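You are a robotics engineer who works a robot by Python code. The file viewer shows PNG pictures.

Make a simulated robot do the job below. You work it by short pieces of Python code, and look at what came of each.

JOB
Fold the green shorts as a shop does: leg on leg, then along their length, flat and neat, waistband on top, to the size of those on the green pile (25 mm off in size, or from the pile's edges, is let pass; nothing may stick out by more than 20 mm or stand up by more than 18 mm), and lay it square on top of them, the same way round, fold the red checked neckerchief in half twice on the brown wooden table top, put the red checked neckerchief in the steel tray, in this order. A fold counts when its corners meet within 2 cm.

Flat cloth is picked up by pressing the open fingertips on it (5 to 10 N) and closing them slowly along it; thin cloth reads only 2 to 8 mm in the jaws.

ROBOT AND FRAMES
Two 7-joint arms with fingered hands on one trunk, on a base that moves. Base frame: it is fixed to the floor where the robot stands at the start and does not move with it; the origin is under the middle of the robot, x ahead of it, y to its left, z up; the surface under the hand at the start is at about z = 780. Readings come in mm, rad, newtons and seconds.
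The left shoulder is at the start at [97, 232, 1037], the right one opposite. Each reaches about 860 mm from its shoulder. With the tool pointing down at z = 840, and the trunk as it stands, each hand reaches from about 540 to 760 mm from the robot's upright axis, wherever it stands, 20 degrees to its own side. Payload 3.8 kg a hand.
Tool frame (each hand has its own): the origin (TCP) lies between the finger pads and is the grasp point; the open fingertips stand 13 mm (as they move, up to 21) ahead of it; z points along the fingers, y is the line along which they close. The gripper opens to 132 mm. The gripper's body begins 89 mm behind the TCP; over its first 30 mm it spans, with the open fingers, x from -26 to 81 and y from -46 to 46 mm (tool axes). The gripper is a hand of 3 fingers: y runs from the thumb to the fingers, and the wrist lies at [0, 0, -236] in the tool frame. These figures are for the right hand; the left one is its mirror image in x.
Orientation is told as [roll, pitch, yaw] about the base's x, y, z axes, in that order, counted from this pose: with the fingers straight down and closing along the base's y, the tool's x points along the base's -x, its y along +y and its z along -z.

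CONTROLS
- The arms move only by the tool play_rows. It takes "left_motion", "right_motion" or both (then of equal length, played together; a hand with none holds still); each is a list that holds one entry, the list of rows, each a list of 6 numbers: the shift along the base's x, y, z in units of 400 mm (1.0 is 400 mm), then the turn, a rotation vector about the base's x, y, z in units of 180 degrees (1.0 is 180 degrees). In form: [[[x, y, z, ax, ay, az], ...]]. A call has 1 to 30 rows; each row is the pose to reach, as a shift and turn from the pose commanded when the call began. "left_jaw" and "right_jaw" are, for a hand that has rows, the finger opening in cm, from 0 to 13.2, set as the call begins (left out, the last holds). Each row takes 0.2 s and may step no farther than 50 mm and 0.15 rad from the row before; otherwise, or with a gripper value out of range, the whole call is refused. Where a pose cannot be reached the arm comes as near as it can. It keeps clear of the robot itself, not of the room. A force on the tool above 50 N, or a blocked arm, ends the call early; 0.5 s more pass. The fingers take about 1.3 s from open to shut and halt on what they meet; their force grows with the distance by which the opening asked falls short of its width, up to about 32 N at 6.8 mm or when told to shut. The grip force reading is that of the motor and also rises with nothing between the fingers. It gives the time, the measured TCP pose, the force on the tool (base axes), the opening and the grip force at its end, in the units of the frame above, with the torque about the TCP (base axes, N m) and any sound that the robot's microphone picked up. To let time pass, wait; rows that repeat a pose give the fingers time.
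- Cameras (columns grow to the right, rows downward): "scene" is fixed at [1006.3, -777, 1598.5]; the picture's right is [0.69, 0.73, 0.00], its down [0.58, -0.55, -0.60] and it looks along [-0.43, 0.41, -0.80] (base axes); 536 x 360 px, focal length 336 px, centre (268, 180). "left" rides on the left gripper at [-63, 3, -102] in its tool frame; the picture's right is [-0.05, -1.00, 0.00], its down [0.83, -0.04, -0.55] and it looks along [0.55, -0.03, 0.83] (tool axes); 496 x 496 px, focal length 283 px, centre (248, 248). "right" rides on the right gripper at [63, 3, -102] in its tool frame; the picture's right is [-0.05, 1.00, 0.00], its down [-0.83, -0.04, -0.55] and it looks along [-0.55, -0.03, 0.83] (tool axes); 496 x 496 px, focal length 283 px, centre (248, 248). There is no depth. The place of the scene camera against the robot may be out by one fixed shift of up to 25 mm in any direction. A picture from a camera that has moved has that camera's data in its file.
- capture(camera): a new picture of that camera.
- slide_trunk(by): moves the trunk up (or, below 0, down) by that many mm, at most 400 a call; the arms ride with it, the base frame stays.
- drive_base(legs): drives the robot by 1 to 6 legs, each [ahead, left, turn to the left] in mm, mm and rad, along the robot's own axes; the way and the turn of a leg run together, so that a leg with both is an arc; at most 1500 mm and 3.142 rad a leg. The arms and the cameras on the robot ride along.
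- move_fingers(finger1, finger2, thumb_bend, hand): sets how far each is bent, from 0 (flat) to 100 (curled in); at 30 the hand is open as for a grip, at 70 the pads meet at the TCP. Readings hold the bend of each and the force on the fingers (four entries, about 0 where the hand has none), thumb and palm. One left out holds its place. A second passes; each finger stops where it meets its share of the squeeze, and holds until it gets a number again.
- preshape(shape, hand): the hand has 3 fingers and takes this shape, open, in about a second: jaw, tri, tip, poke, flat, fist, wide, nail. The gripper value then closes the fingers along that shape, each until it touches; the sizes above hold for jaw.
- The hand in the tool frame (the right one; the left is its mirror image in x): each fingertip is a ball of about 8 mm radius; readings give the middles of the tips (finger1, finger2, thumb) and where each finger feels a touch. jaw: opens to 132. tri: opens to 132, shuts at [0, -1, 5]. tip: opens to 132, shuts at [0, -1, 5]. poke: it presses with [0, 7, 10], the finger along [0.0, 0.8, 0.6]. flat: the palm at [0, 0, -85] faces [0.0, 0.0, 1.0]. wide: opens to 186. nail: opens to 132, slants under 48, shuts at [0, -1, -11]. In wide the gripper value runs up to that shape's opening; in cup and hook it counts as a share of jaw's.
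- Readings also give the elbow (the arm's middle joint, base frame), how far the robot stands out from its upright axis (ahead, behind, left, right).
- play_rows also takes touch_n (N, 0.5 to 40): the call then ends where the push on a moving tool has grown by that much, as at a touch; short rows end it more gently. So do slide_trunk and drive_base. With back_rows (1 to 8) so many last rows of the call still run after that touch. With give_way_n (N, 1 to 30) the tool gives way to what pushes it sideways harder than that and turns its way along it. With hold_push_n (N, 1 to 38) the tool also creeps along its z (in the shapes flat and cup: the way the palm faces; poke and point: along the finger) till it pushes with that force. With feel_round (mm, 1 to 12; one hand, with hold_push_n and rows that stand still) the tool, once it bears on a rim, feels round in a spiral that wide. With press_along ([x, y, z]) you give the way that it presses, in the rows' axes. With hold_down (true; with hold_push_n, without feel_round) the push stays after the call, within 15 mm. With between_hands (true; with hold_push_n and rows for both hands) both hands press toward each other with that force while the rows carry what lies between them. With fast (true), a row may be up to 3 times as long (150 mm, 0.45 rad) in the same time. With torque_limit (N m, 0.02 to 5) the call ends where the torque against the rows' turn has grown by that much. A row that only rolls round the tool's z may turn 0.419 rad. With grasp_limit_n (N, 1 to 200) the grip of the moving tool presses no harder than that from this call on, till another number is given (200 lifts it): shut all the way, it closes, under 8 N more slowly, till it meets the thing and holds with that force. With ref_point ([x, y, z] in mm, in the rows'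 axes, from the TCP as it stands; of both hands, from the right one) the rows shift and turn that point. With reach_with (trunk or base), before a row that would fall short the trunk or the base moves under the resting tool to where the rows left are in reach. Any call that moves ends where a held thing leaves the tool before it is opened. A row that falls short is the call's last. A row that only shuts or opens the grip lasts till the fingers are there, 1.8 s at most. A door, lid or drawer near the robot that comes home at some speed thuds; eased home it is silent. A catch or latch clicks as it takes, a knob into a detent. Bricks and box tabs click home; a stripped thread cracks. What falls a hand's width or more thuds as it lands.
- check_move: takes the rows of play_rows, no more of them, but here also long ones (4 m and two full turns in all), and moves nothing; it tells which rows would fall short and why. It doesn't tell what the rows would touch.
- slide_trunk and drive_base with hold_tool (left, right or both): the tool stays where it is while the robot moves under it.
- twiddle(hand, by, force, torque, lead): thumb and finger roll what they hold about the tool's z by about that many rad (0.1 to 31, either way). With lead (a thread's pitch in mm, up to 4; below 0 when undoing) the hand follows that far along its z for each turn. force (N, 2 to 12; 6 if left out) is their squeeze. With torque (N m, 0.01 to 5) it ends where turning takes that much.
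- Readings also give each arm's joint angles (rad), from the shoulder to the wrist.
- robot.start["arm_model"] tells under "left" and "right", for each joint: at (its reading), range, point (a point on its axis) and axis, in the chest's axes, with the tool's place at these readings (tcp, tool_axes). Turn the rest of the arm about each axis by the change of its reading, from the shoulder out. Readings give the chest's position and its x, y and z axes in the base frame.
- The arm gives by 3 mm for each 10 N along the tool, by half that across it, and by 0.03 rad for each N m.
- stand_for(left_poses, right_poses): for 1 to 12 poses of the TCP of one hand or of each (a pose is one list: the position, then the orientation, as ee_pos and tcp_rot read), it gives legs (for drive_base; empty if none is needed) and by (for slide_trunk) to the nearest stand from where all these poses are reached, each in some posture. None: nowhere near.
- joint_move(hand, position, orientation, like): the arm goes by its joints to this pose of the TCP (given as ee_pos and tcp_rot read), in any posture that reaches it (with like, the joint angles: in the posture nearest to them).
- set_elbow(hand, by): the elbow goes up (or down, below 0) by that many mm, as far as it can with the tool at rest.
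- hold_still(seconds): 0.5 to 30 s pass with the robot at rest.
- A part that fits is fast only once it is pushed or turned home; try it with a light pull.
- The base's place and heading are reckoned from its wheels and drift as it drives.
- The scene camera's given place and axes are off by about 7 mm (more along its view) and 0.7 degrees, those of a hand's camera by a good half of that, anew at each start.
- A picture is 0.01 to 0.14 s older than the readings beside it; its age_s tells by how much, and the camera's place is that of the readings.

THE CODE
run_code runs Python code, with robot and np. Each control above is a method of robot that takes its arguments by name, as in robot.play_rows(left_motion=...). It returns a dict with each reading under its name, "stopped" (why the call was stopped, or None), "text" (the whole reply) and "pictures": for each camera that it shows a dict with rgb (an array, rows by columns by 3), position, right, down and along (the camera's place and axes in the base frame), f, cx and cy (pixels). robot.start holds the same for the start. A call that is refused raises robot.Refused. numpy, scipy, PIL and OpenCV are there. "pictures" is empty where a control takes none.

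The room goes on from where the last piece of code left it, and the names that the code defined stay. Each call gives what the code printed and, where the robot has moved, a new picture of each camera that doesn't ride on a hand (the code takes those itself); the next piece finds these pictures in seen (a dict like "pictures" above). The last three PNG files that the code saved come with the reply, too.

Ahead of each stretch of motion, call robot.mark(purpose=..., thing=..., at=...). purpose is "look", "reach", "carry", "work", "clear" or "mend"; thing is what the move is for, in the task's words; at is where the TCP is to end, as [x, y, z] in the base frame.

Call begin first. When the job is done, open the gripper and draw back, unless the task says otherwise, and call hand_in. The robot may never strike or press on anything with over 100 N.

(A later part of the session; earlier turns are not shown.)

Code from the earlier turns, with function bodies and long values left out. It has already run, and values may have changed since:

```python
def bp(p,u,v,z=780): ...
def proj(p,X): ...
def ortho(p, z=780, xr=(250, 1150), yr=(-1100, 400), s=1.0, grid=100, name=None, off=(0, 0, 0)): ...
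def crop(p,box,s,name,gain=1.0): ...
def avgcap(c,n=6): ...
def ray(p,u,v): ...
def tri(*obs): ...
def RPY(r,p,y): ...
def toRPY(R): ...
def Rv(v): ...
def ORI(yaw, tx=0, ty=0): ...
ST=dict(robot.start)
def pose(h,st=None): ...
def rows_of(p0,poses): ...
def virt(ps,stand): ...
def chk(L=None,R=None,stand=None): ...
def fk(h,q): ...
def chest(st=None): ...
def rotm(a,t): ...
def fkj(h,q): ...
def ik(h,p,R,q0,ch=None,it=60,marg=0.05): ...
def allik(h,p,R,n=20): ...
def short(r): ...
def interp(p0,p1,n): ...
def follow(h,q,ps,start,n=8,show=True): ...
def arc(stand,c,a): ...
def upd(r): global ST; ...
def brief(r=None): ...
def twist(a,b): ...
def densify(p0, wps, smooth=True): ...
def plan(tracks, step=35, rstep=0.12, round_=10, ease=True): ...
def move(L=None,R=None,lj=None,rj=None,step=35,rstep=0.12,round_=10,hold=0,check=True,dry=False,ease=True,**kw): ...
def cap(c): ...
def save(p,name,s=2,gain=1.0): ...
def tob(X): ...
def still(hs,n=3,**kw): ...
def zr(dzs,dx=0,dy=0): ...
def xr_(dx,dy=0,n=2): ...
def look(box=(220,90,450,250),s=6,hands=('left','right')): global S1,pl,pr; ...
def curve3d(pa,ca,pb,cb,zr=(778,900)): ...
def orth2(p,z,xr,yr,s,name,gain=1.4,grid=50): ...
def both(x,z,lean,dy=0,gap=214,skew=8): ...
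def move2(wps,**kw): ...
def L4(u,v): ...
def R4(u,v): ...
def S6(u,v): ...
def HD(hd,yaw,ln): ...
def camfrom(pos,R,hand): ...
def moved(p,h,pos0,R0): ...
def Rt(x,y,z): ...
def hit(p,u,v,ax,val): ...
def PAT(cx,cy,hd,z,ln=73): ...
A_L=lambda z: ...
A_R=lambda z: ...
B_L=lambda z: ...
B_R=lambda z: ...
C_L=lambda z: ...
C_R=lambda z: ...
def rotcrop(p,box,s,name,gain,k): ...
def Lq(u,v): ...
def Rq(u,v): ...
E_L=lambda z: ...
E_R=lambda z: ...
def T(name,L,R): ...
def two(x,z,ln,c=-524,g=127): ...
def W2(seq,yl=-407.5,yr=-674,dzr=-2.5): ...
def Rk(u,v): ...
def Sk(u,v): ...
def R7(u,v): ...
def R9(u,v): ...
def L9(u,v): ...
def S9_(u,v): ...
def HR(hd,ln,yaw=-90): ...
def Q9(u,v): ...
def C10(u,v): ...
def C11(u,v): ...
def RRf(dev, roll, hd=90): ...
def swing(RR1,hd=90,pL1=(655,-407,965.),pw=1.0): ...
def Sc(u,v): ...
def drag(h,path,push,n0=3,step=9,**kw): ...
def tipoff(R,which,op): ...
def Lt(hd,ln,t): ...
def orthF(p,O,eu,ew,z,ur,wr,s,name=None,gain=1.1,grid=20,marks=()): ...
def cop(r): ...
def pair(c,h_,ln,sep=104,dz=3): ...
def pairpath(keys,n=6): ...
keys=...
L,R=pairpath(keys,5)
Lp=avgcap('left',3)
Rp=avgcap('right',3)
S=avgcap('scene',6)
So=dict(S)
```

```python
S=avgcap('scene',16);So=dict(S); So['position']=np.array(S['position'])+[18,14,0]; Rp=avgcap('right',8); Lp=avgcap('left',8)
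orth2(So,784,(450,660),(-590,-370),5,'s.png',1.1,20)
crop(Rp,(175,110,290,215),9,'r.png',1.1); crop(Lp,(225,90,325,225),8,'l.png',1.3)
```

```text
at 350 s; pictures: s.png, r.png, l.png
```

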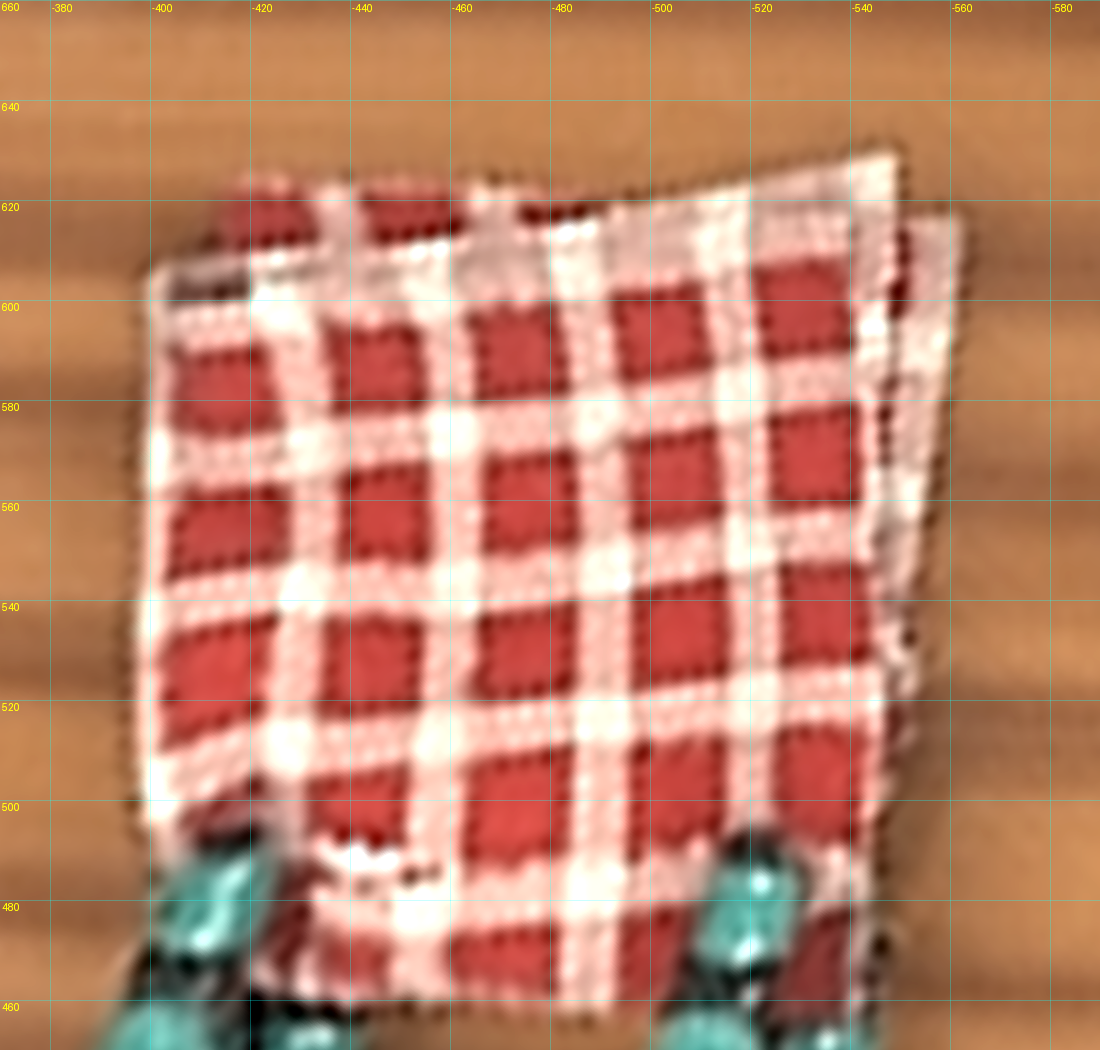

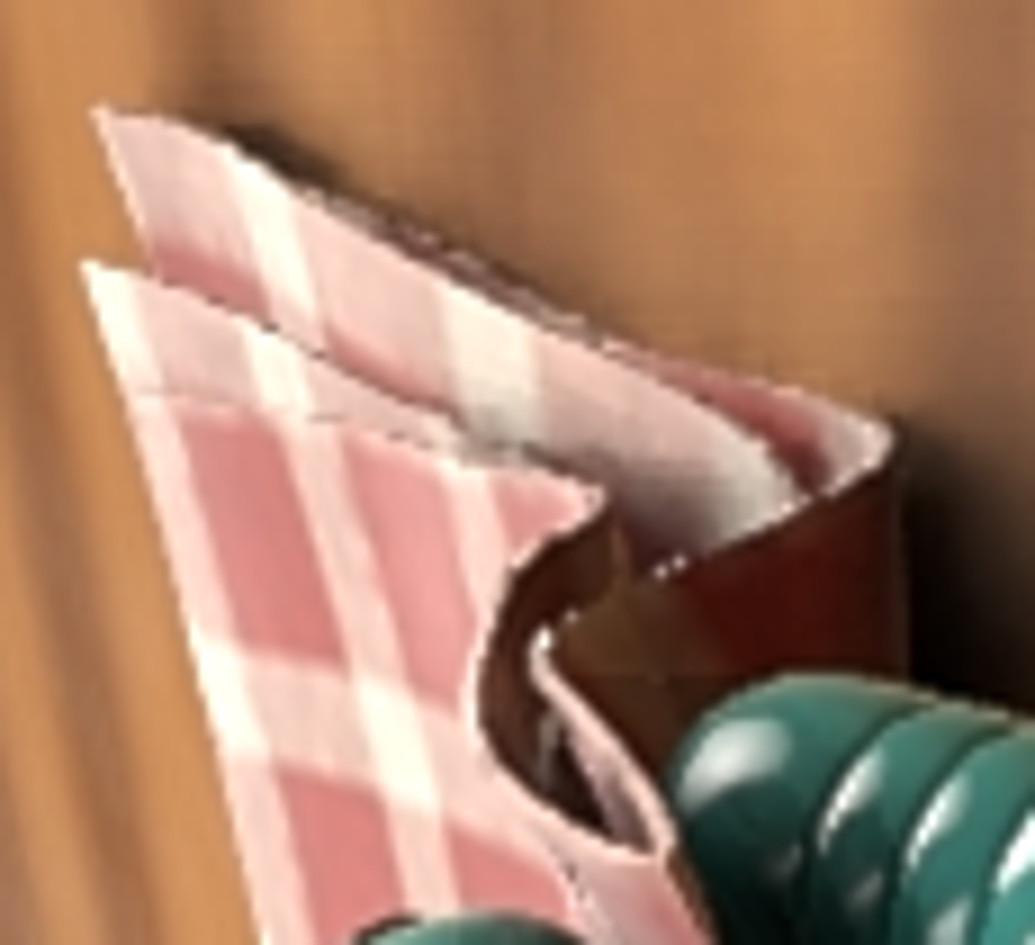

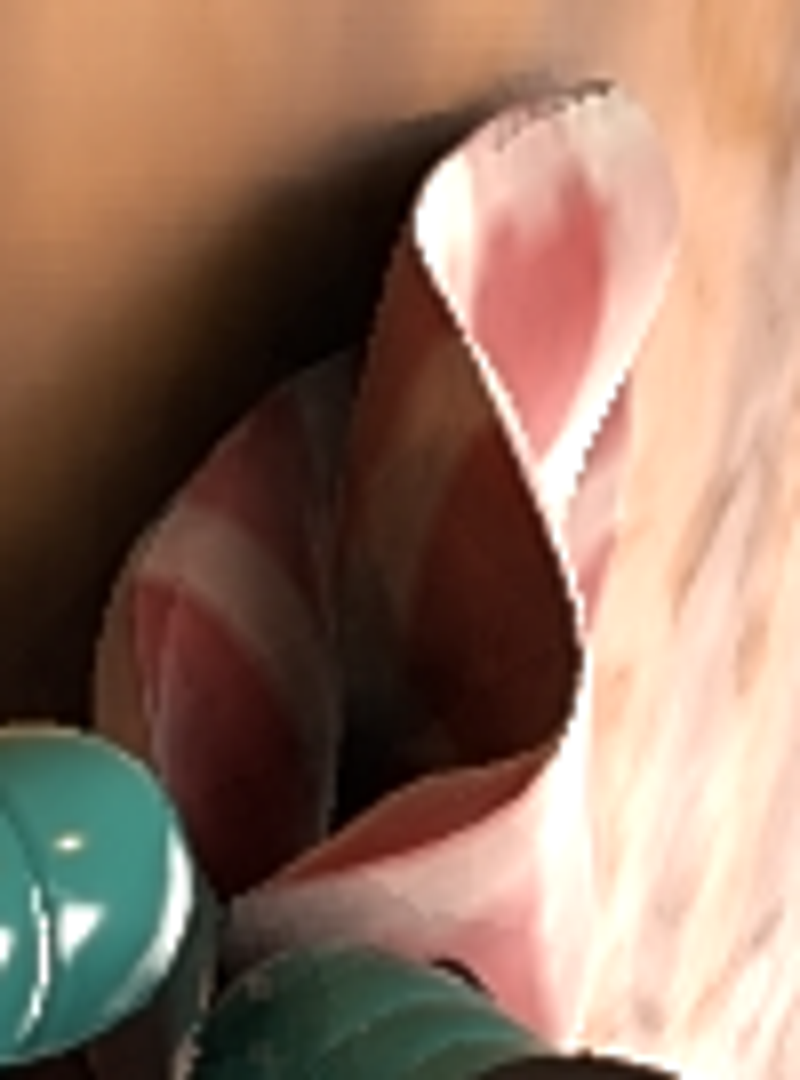

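```python
keys0=[[496.2,-477.5,812.4,0,56,104,3],[495,-477.5,816,0,56,104,3]]
L,R=pairpath(keys0,1)
robot.mark(purpose='clear',thing='red checked neckerchief',at=[495,-530,815])
r=move(L=L,R=R,round_=0,step=3,lj=1.9,rj=1.9,hold=2)
keys=[[495,-477.5,816,0,56,104,3],[478,-477.5,826,0,48,104,3],[460,-477.5,838,0,36,106,3],[464,-477.5,866,0,20,110,3],[497,-477.5,872,0,0,112,3]]
L,R=pairpath(keys,4)
robot.mark(purpose='clear',thing='red checked neckerchief',at=[497,-533,870])
r=move(L=L,R=R,round_=0,step=16,rstep=0.09)
Lp=avgcap('left',4); Rp=avgcap('right',4);S=avgcap('scene',10);So=dict(S); So['position']=np.array(S['position'])+[18,14,0]
save(Rp,'r.png',2,1.2); save(Lp,'l.png',2,1.3); orth2(So,784,(450,660),(-590,-370),5,'s.png',1.1,20)
```

```text
stopped: None | t 350.6 []
left [494.6, -426.0, 817.5] [-56.5   0.   90.2] F [1.4, 1.3, 3.0] open 20.2 gf 0.2 ff [0.0, 0.1, 0.1, 0.0, 0.0, 0.0] q [ 1.97  1.09 -1.64  2.44 -2.76  1.6   1.94]
right [495.0, -529.4, 814.2] [-55.7  -0.1  90. ] F [2.3, 0.6, 0.7] open 20.0 gf 0.1 ff [0.1, 0.0, 0.0, 0.0, 0.1, 0.1] q [ 2.17  0.6  -1.69  2.12 -2.52  1.7   2.12]
base [-31.0, -559.6, 0.019] chest [17.6, -554.5, 1024.0]
stopped: None | t 353.8 []
left [497.3, -422.1, 873.3] [ 0.1  0.1 89.8] F [2.8, -0.5, 2.7] open 20.0 gf 0.0 ff [0.0, 0.0, 0.0, 0.1, 0.0, 0.0] q [ 2.2   1.06 -1.4   1.7  -1.35  1.57  1.1 ]
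right [496.7, -534.0, 870.3] [-0.3  0.  90.3] F [1.8, -0.1, 1.4] open 19.8 gf 0.0 ff [0.0, 0.1, 0.1, 0.1, 0.1, 0.0] q [ 2.19  0.66 -1.28  1.46 -1.44  1.65  1.29]
base [-31.0, -559.6, 0.019] chest [17.5, -554.5, 1023.9]
at 354 s; pictures: scene, r.png, l.png, s.png
```

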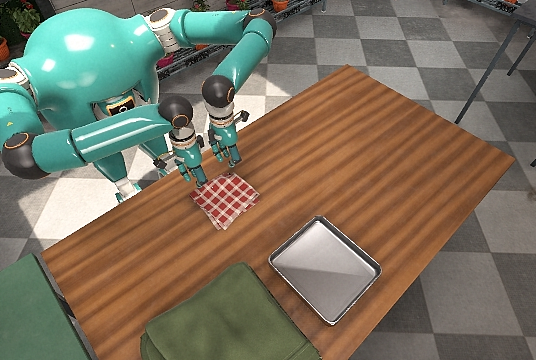

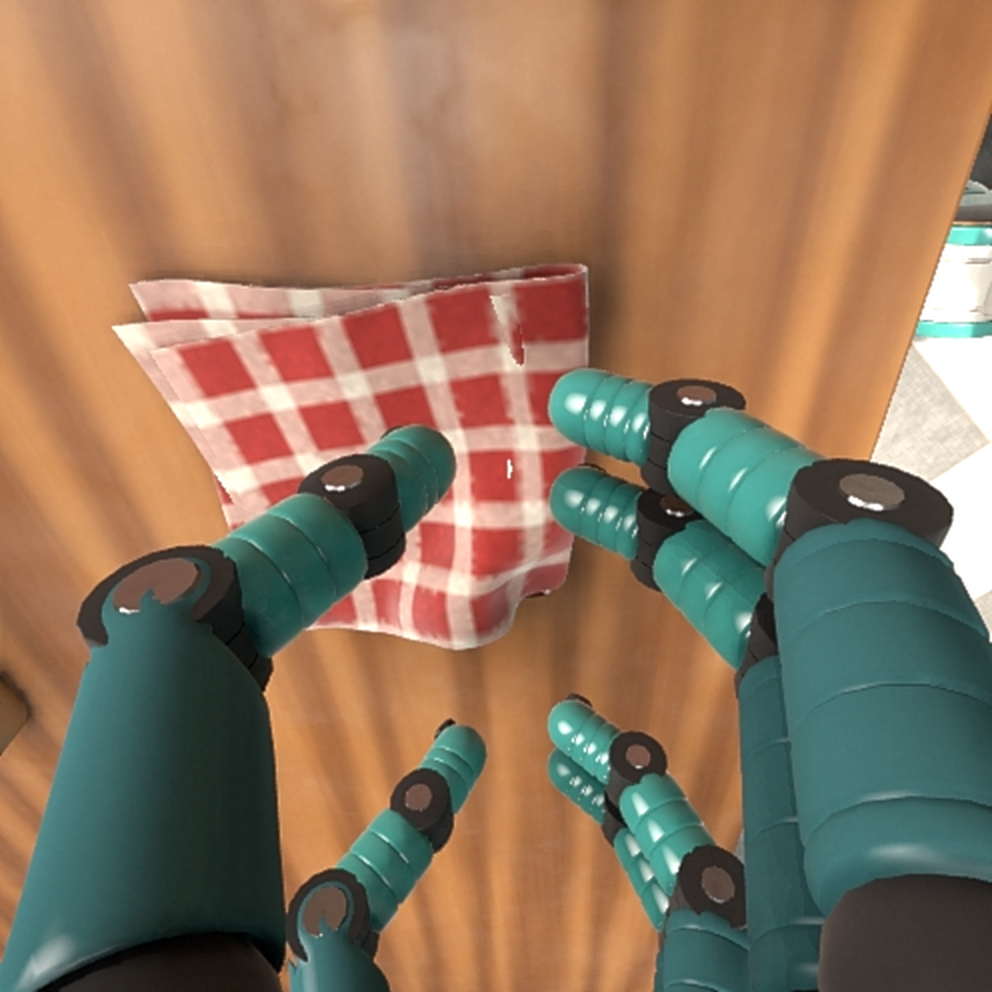

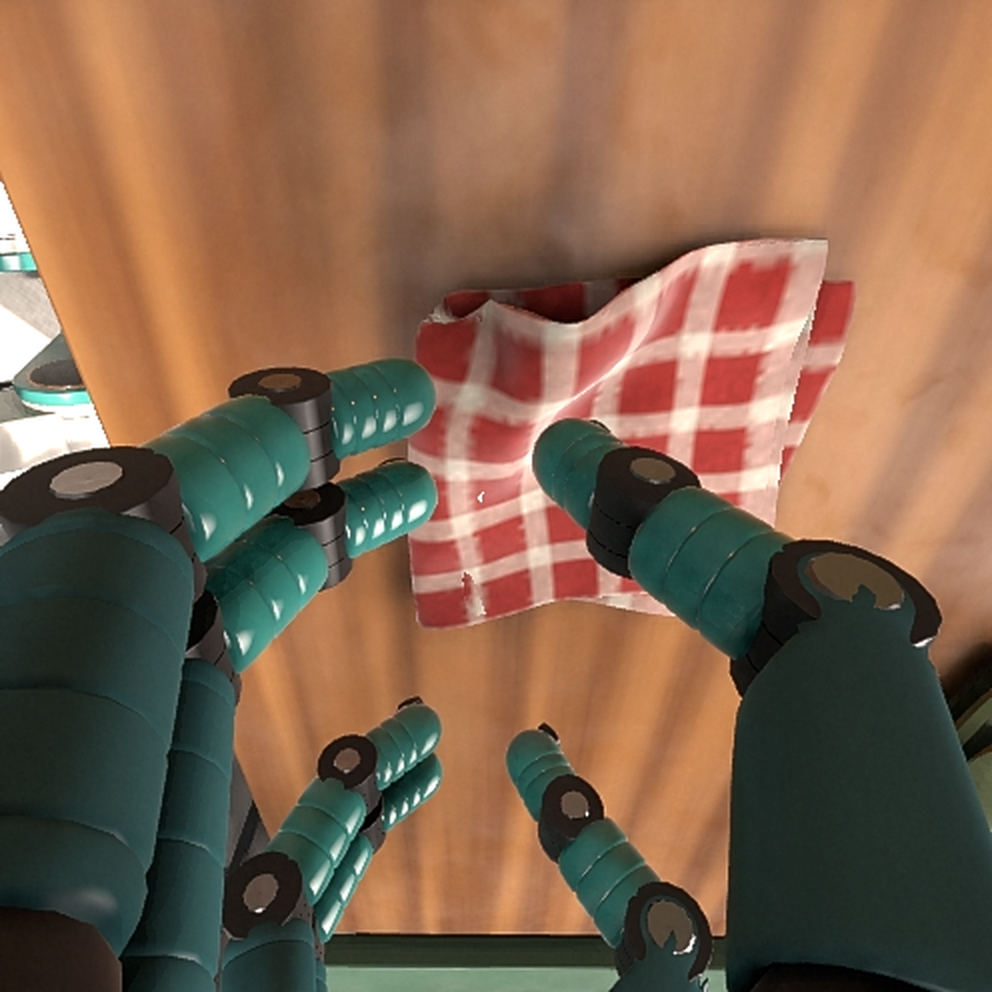

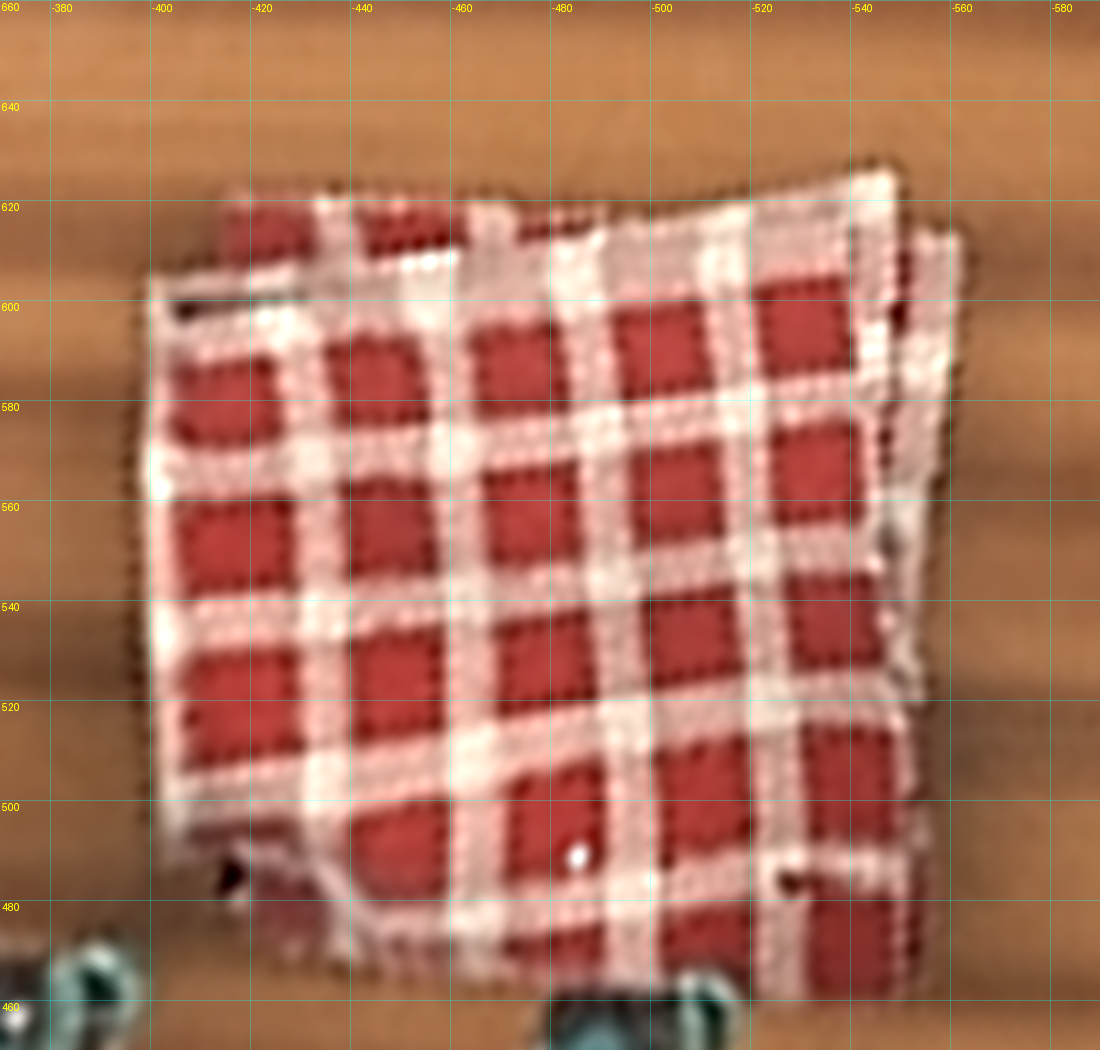

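```python
Lc=Lp;Rc=Rp;Sc=So
crop(Rp,(45,115,310,340),5,'r.png',1.15); crop(Lp,(190,105,440,325),5,'l.png',1.3)
for n,a_,b_ in [('crease right end',(586,270),(418,626)),('stripe4 right edge',(500,288),(476,618)),('stripe3 right edge',(412,298),(542,600)),('wave top',(455,648),(570,323)),('crease left end',(566,586),(418,322))]:
    print(n,tri((Rp,a_[0]/2,a_[1]/2),(Lp,b_[0]/2,b_[1]/2)))
for n,(u,v),z in [('LR',(128,283),783),('LL',(111,326),784),('TL',(152,350),787)]: print(n,np.round(bp(Rp,u/2,v/2,z),1))
for n,(u,v) in [('Dup',(828,240)),('Dlow',(855,281))]: print(n,[np.round(bp(Lp,u/2,v/2,z)[:2]) for z in (785,792,800)])
```

```text
crease right end (array([ 468. , -557.1,  790.5]), [1.1, 1.1])
stripe4 right edge (array([ 494.5, -552.6,  788.6]), [0.9, 0.9])
stripe3 right edge (array([ 524.7, -548.6,  779.4]), [0.1, 0.1])
wave top (array([ 519.5, -409.2,  806.4]), [1.4, 1.4])
crease left end (array([ 470.4, -418.9,  780.8]), [0.8, 0.8])
LR [ 614.9 -558.3  783. ]
LL [ 625.6 -545.3  784. ]
TL [ 613.1 -537.5  787. ]
Dup [array([ 598., -386.]), array([ 594., -385.]), array([ 590., -384.])]
Dlow [array([ 611., -398.]), array([ 607., -396.]), array([ 602., -394.])]
at 354 s; pictures: r.png, l.png
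```

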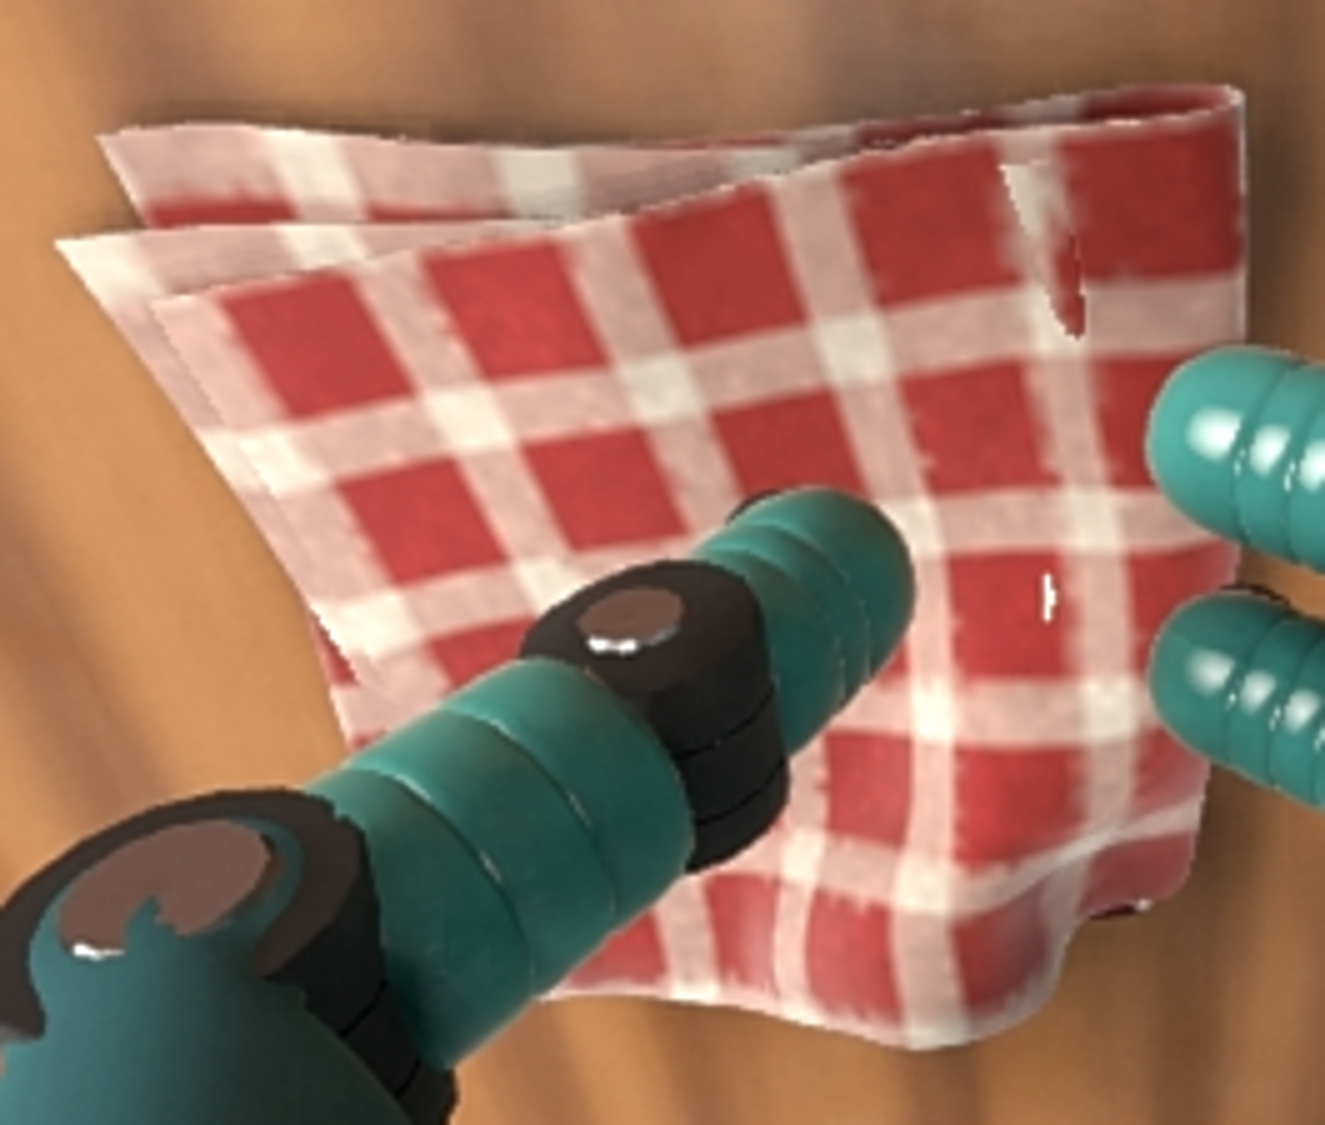

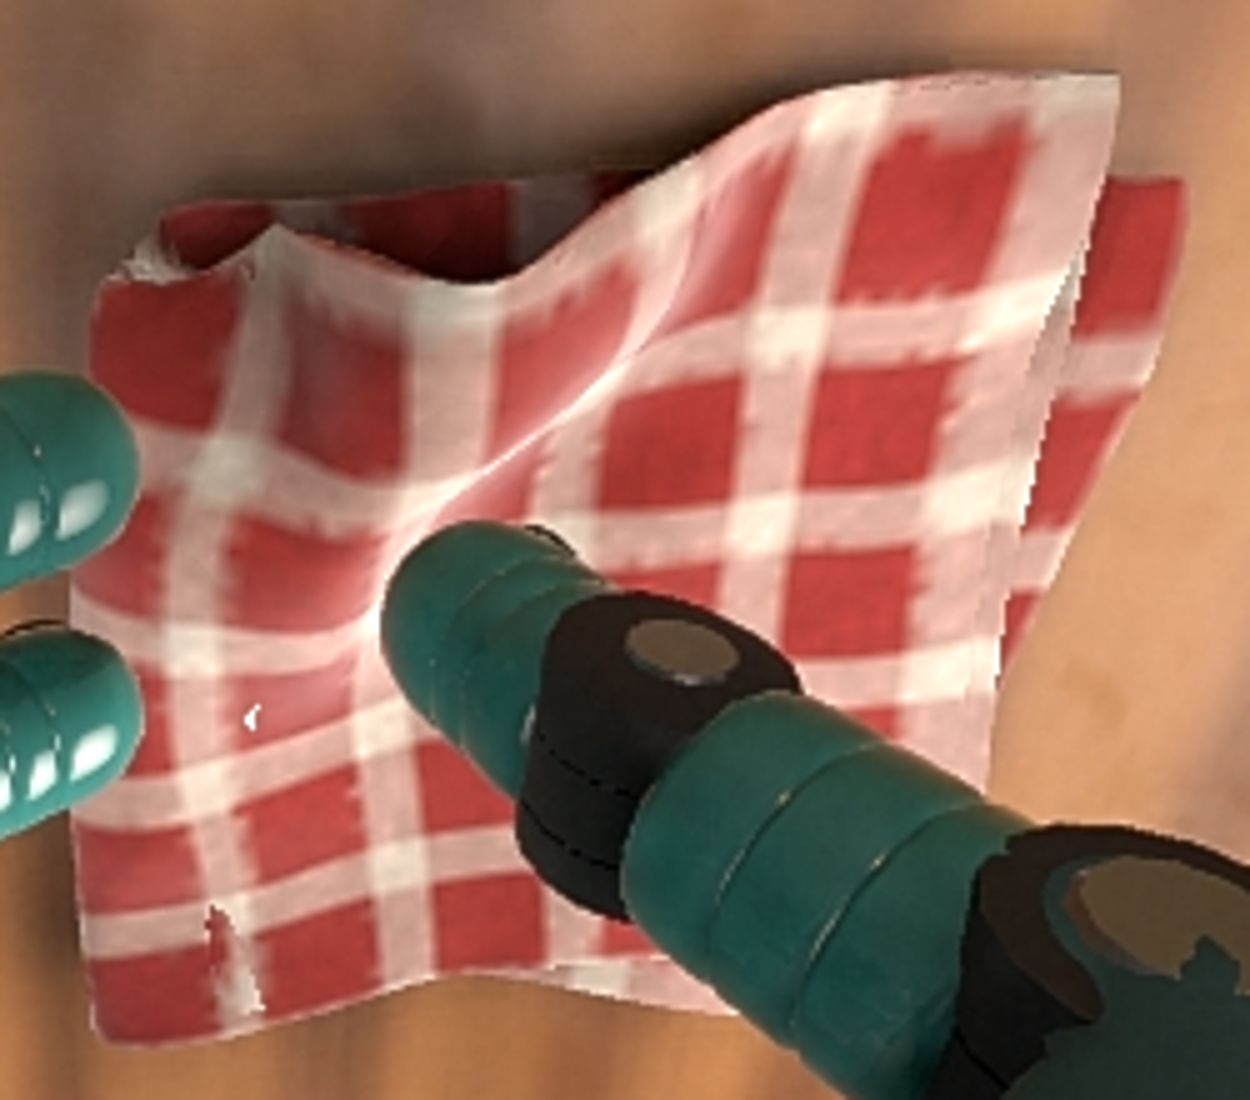

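```python
print('left crease outline',[np.round(bp(Lp,u/2,v/2,790)[:2]) for u,v in [(422,320),(413,350),(409,440),(412,560)]], 'valley',np.round(bp(Lp,490/2,302/2,790)[:2]))
print('right crease outline',[np.round(bp(Rp,u/2,v/2,796)[:2]) for u,v in [(586,270),(588,360),(586,450),(570,560)]])
RLs=HD(0,90,1.8); RRs=HD(0,90,0.6)
L=[(np.array([489,-425,835.]),RLs),(np.array([489,-425,816.]),RLs)]
R=[(np.array([497,-535,833.]),RRs),(np.array([496,-535,814.]),RRs)]
robot.mark(purpose='reach',thing='red checked neckerchief',at=[489,-425,816])
r=move(L=L,R=R,step=16,round_=4,lj=0.3,rj=0.3,hold=1)
print(ST['left_fingertips'],ST['right_fingertips'])
Lp=avgcap('left',3); Rp=avgcap('right',3)
save(Rp,'r.png',2,1.2); save(Lp,'l.png',2,1.3)
```

```text
left crease outline [array([ 472., -415.]), array([ 469., -426.]), array([ 466., -460.]), array([ 465., -518.])] valley [ 494. -409.]
right crease outline [array([ 470., -558.]), array([ 468., -531.]), array([ 467., -498.]), array([ 472., -447.])]
stopped: None | t 355.4 []
left [489.1, -424.1, 816.1] [-1.4 -0.1 90.2] F [2.7, -0.7, 3.0] open 2.6 gf 0.1 ff [0.0, 0.0, 0.0, 0.1, 0.0, 0.0] q [ 2.12  1.06 -1.45  1.79 -1.45  1.45  1.18]
right [496.2, -534.6, 814.0] [-0.3  0.1 89.8] F [1.8, -0.1, 1.4] open 3.5 gf 0.0 ff [0.0, 0.0, 0.1, 0.0, 0.0, 0.0] q [ 2.1   0.65 -1.33  1.49 -1.52  1.57  1.32]
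base [-31.0, -559.6, 0.019] chest [17.4, -554.3, 1024.5]
[[-11.8, 8.6, 5.1], [11.6, 8.5, 5.1], [0.7, -10.7, 4.1]] [[11.5, 10.2, 4.9], [-12.1, 8.7, 5.0], [0.3, -9.9, 3.5]]
at 355 s; pictures: scene, r.png, l.png
```

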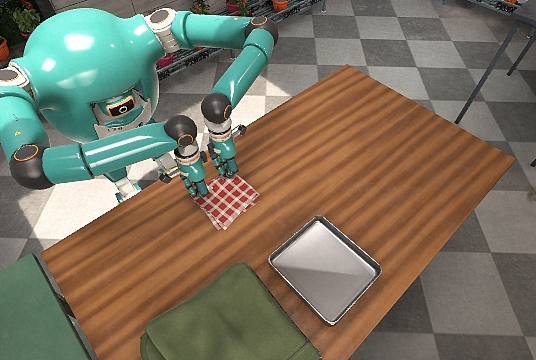

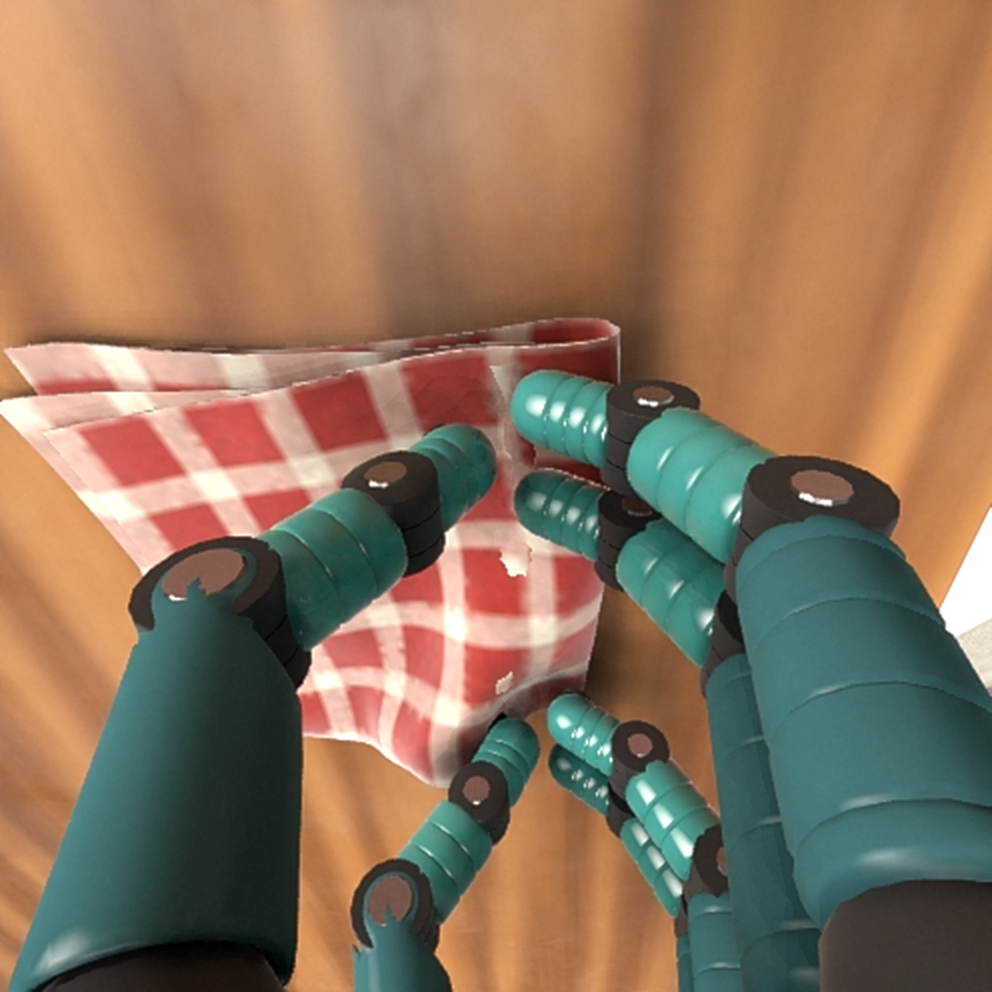

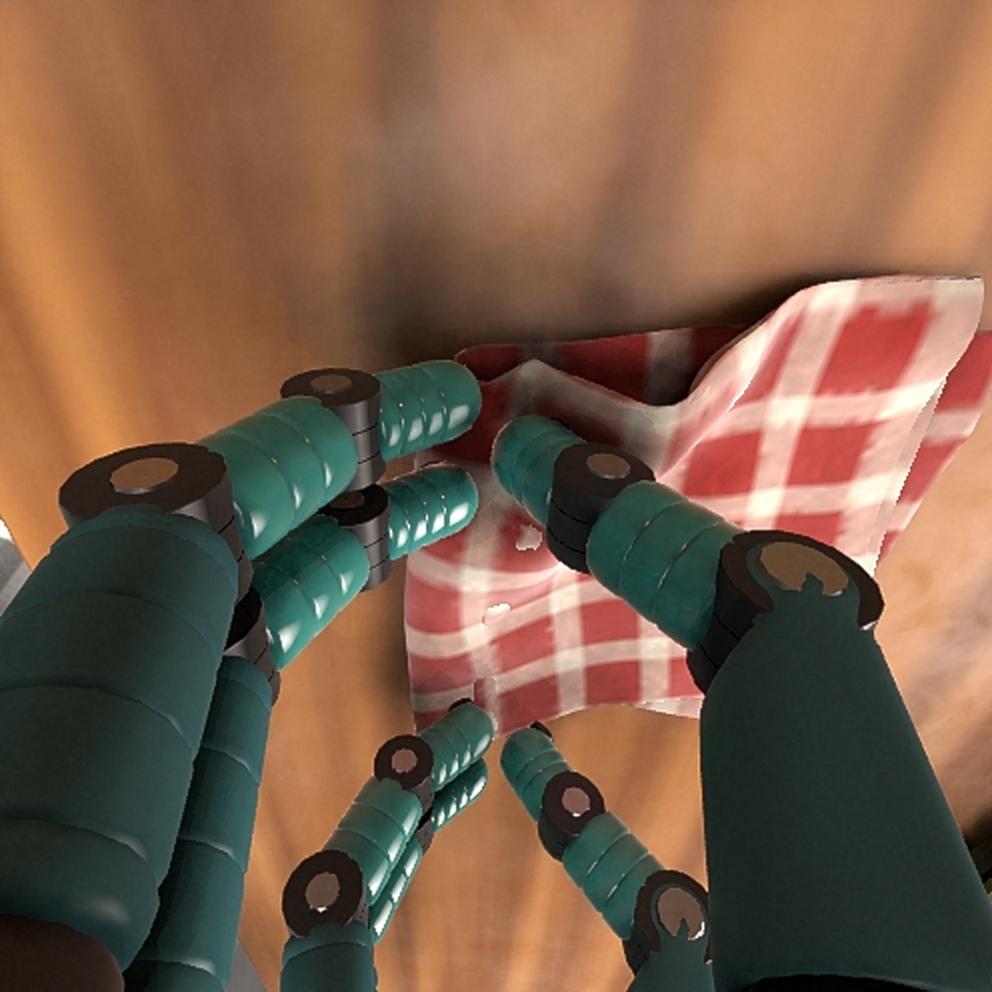

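```python
robot.mark(purpose='work',thing='red checked neckerchief',at=[487,-535,793])
r=move(L=[(np.array([489.5,-427,805.]),RLs),(np.array([489.5,-428,797.]),RLs)],R=[(np.array([493,-535,804.]),RRs),(np.array([486,-535,794.5]),RRs)],step=8,round_=3)
r=still(['left','right'],6,hold_push_n=9,press_along=[0,0,-1],hold_down=True)
r=upd(robot.move_fingers(thumb_bend=44,hand='left')); brief(r); print(r['left_fingertips'])
Lp=avgcap('left',3); Rp=avgcap('right',3);S=avgcap('scene',10);So=dict(S); So['position']=np.array(S['position'])+[18,14,0]
save(Rp,'r.png',2,1.2); save(Lp,'l.png',2,1.3); orth2(So,784,(450,660),(-590,-370),5,'s.png',1.1,20)
```

```text
stopped: None | t 356.8 []
left [489.5, -427.9, 797.1] [-2.2 -0.1 90.2] F [2.5, -0.3, 4.0] open 2.6 gf 0.0 ff [0.0, 0.1, 0.1, 0.0, 0.1, 0.1] q [ 2.09  1.04 -1.47  1.8  -1.49  1.42  1.2 ]
right [485.0, -535.4, 794.6] [-0.7  0.1 90.1] F [1.9, -0.1, 1.7] open 3.5 gf 0.1 ff [0.0, 0.0, 0.0, 0.1, 0.0, 0.0] q [ 2.07  0.66 -1.34  1.55 -1.55  1.54  1.36]
base [-31.0, -559.6, 0.019] chest [17.3, -554.3, 1024.6]
stopped: None | t 358.5 []
left [489.8, -428.3, 794.0] [-2.4 -0.2 90.2] F [2.8, 0.2, 9.0] open 4.2 gf 0.1 ff [0.0, 0.0, 0.0, 0.0, 0.0, 0.0] q [ 2.08  1.04 -1.47  1.8  -1.5   1.41  1.2 ]
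right [485.9, -535.1, 792.7] [-1.   0.1 90.1] F [1.6, -1.1, 8.8] open 3.7 gf 0.1 ff [0.0, 0.0, 0.0, 0.0, 0.1, 0.0] q [ 2.07  0.66 -1.34  1.54 -1.56  1.53  1.36]
base [-31.0, -559.6, 0.019] chest [16.6, -554.4, 1024.6]
stopped: None | t 359.8 []
left [488.8, -428.9, 794.0] [-2.5 -0.1 90.1] F [1.0, -1.2, 7.4] open 36.3 gf 2.0 ff [3.3, 0.1, 0.1, 0.0, 0.0, 0.0] q [ 2.08  1.04 -1.47  1.8  -1.5   1.41  1.2 ]
right [485.4, -534.8, 793.3] [-1.   0.1 90.1] F [1.5, -0.8, 9.9] open 1.5 gf 0.0 ff [0.0, 0.1, 0.0, 0.0, 0.0, 0.0] q [ 2.07  0.66 -1.34  1.55 -1.56  1.53  1.36]
base [-31.0, -559.6, 0.019] chest [16.5, -554.5, 1024.6]
[[-12.3, 10.1, 6.8], [12.3, 10.3, 5.2], [-0.7, -40.0, 5.7]]
at 360 s; pictures: scene, r.png, l.png, s.png
```

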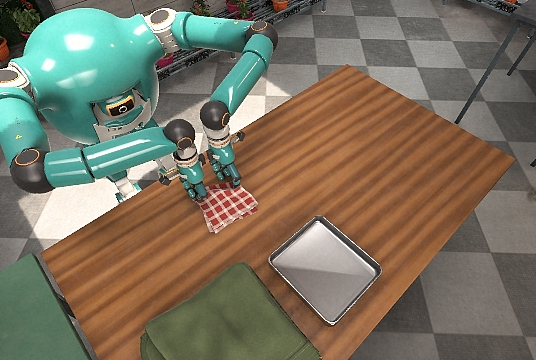

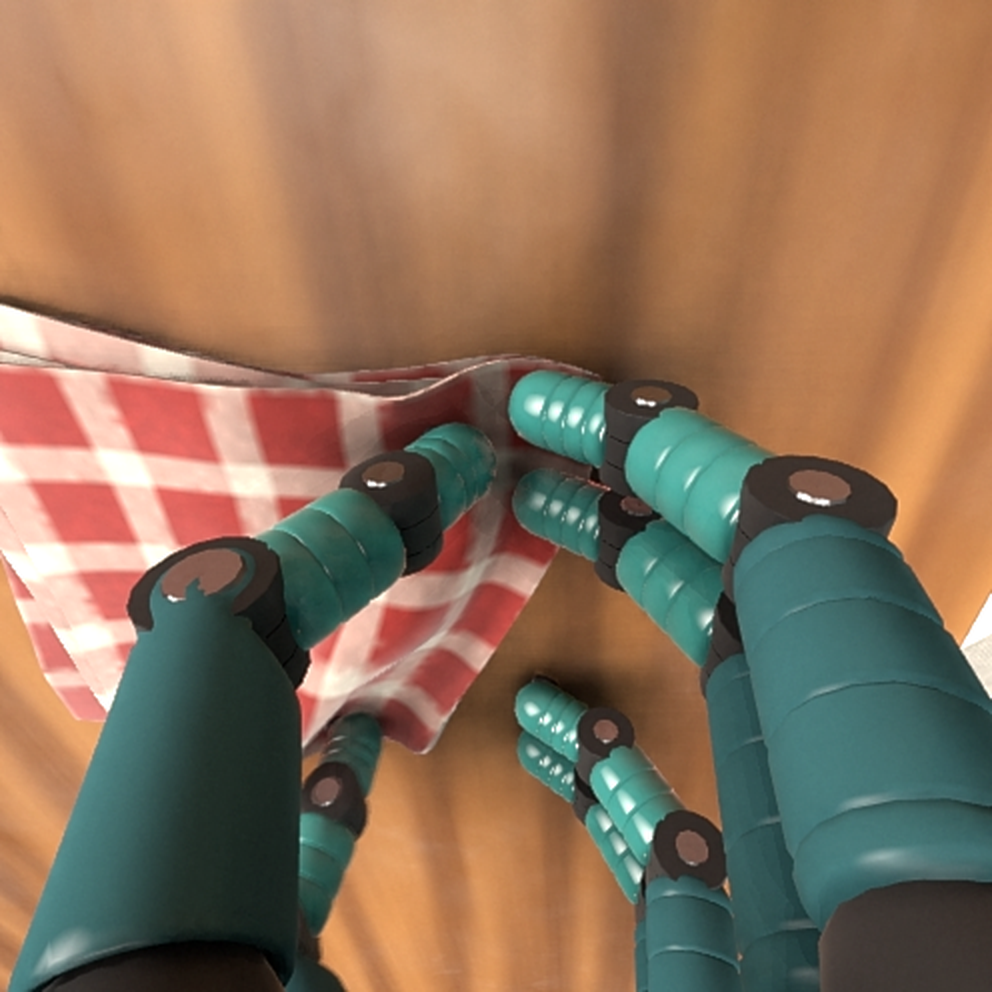

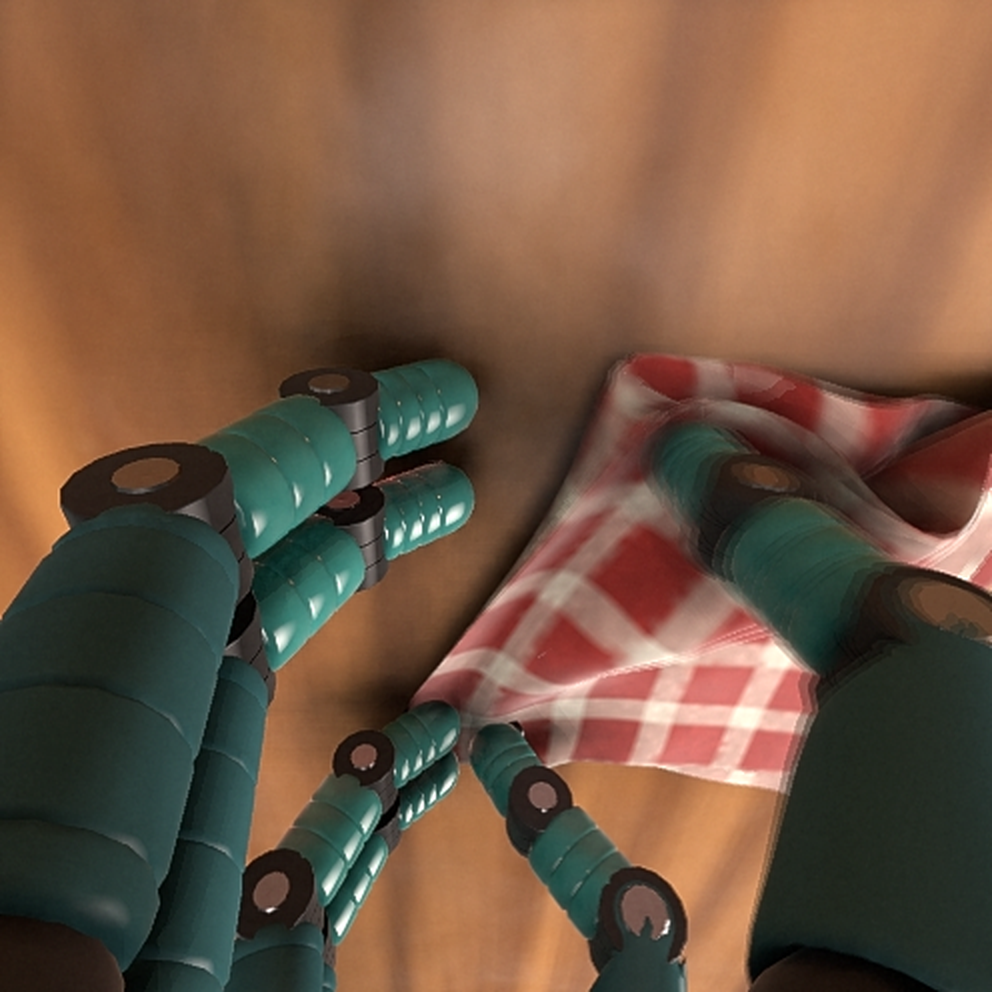

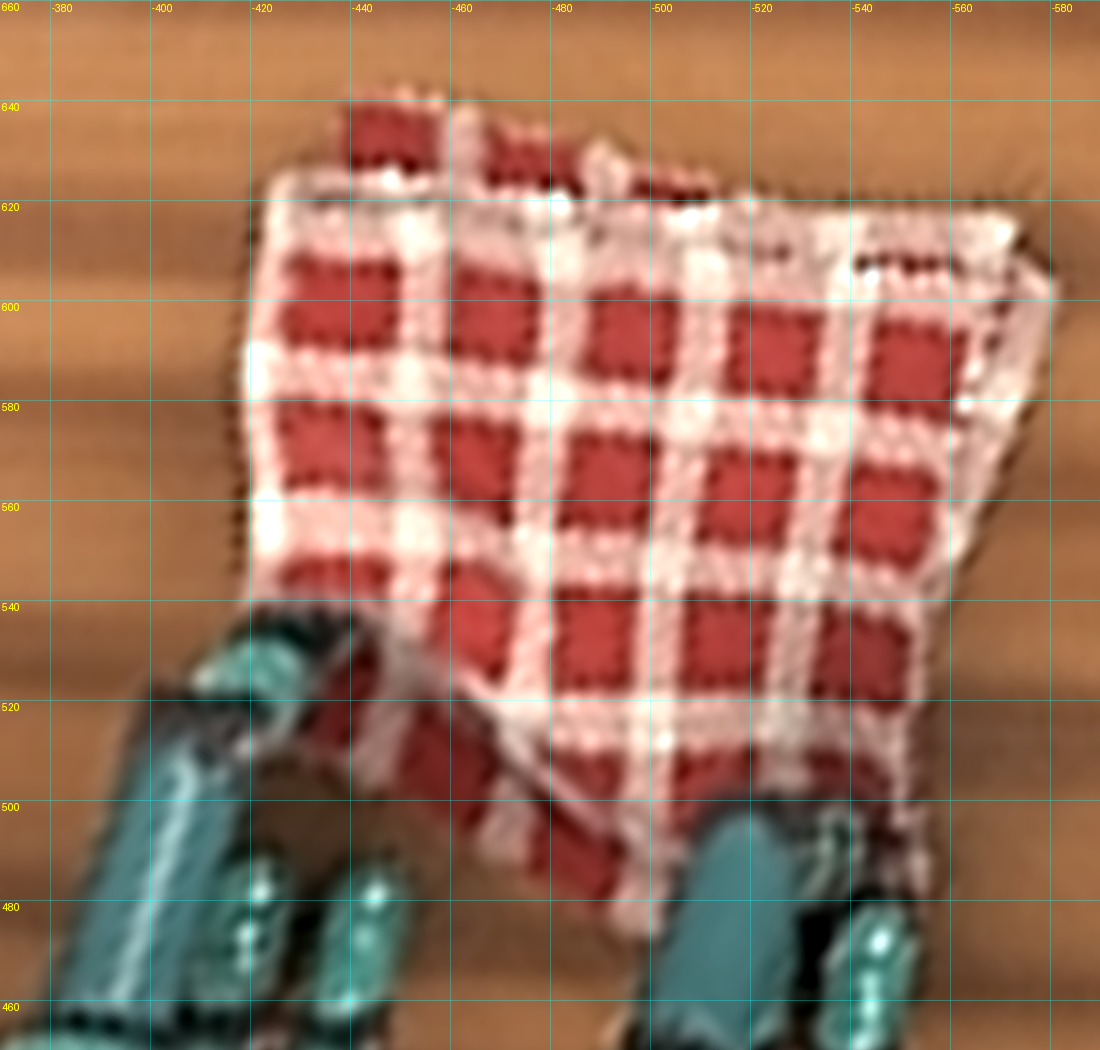

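```python
robot.mark(purpose='mend',thing='red checked neckerchief',at=[447,-424,796])
ax=np.array([0,3.8/180,0])
rows=[list(np.array([0,0,1.2])/400)+list(ax*0.5)]+[list(np.array([0,0,2.6])/400)+list(ax)]*2
r=upd(robot.play_rows(left_motion=[rows],right_motion=[[[0]*6]*len(rows)],hold_push_n=7,press_along=[0,0,-1],hold_down=True)); brief(r); print(r['left_fingertips'])
rows=[[0]*6]*3+[[-s/400,0.1*s/400,0,0,0,0] for s in (6,14,22,30,38,44,44)]
r=upd(robot.play_rows(left_motion=[rows],right_motion=[[[0]*6]*len(rows)],hold_push_n=7,press_along=[0,0,-1],hold_down=True)); brief(r); print(r['left_fingertips'])
def shots(xr=(450,660),yr=(-590,-370)):
    global Lp,Rp,S,So
    S=avgcap('scene',10);Lp=avgcap('left',3); Rp=avgcap('right',3);So=dict(S); So['position']=np.array(S['position'])+[18,14,0]
    save(Rp,'r.png',2,1.2); save(Lp,'l.png',2,1.3); orth2(So,784,xr,yr,5,'s.png',1.1,20)
shots()
```

```text
stopped: None | t 361.0 []
left [489.6, -429.1, 794.2] [ 1.2  0.1 89.9] F [1.9, -0.8, 6.4] open 46.6 gf 0.1 ff [0.1, 0.0, 0.0, 0.0, 0.0, 0.1] q [ 2.08  1.02 -1.46  1.73 -1.44  1.44  1.14]
right [485.6, -534.8, 793.1] [-0.9  0.1 90.1] F [1.1, 0.0, 7.3] open 3.5 gf 0.0 ff [0.0, 0.0, 0.0, 0.0, 0.0, 0.0] q [ 2.07  0.66 -1.34  1.54 -1.56  1.53  1.35]
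base [-31.0, -559.6, 0.019] chest [16.7, -554.3, 1024.6]
[[-12.3, 10.1, 6.8], [12.3, 10.3, 5.2], [0.1, -51.0, 3.3]]
stopped: None | t 363.4 []
left [446.0, -424.4, 793.7] [ 1.   0.1 90. ] F [3.9, -0.7, 6.8] open 49.3 gf 0.0 ff [0.0, 0.1, 0.1, 0.0, 0.1, 0.0] q [ 2.07  1.09 -1.45  1.93 -1.46  1.43  1.26]
right [485.5, -534.7, 793.3] [-0.9  0.1 90.1] F [1.2, -0.6, 6.9] open 2.9 gf 0.0 ff [0.0, 0.0, 0.1, 0.1, 0.0, 0.0] q [ 2.07  0.66 -1.34  1.54 -1.56  1.54  1.36]
base [-31.0, -559.6, 0.019] chest [16.9, -554.4, 1024.6]
[[-12.3, 10.1, 6.8], [12.3, 10.3, 5.2], [-0.3, -54.2, 4.4]]
at 363 s; pictures: scene, r.png, l.png, s.png
```

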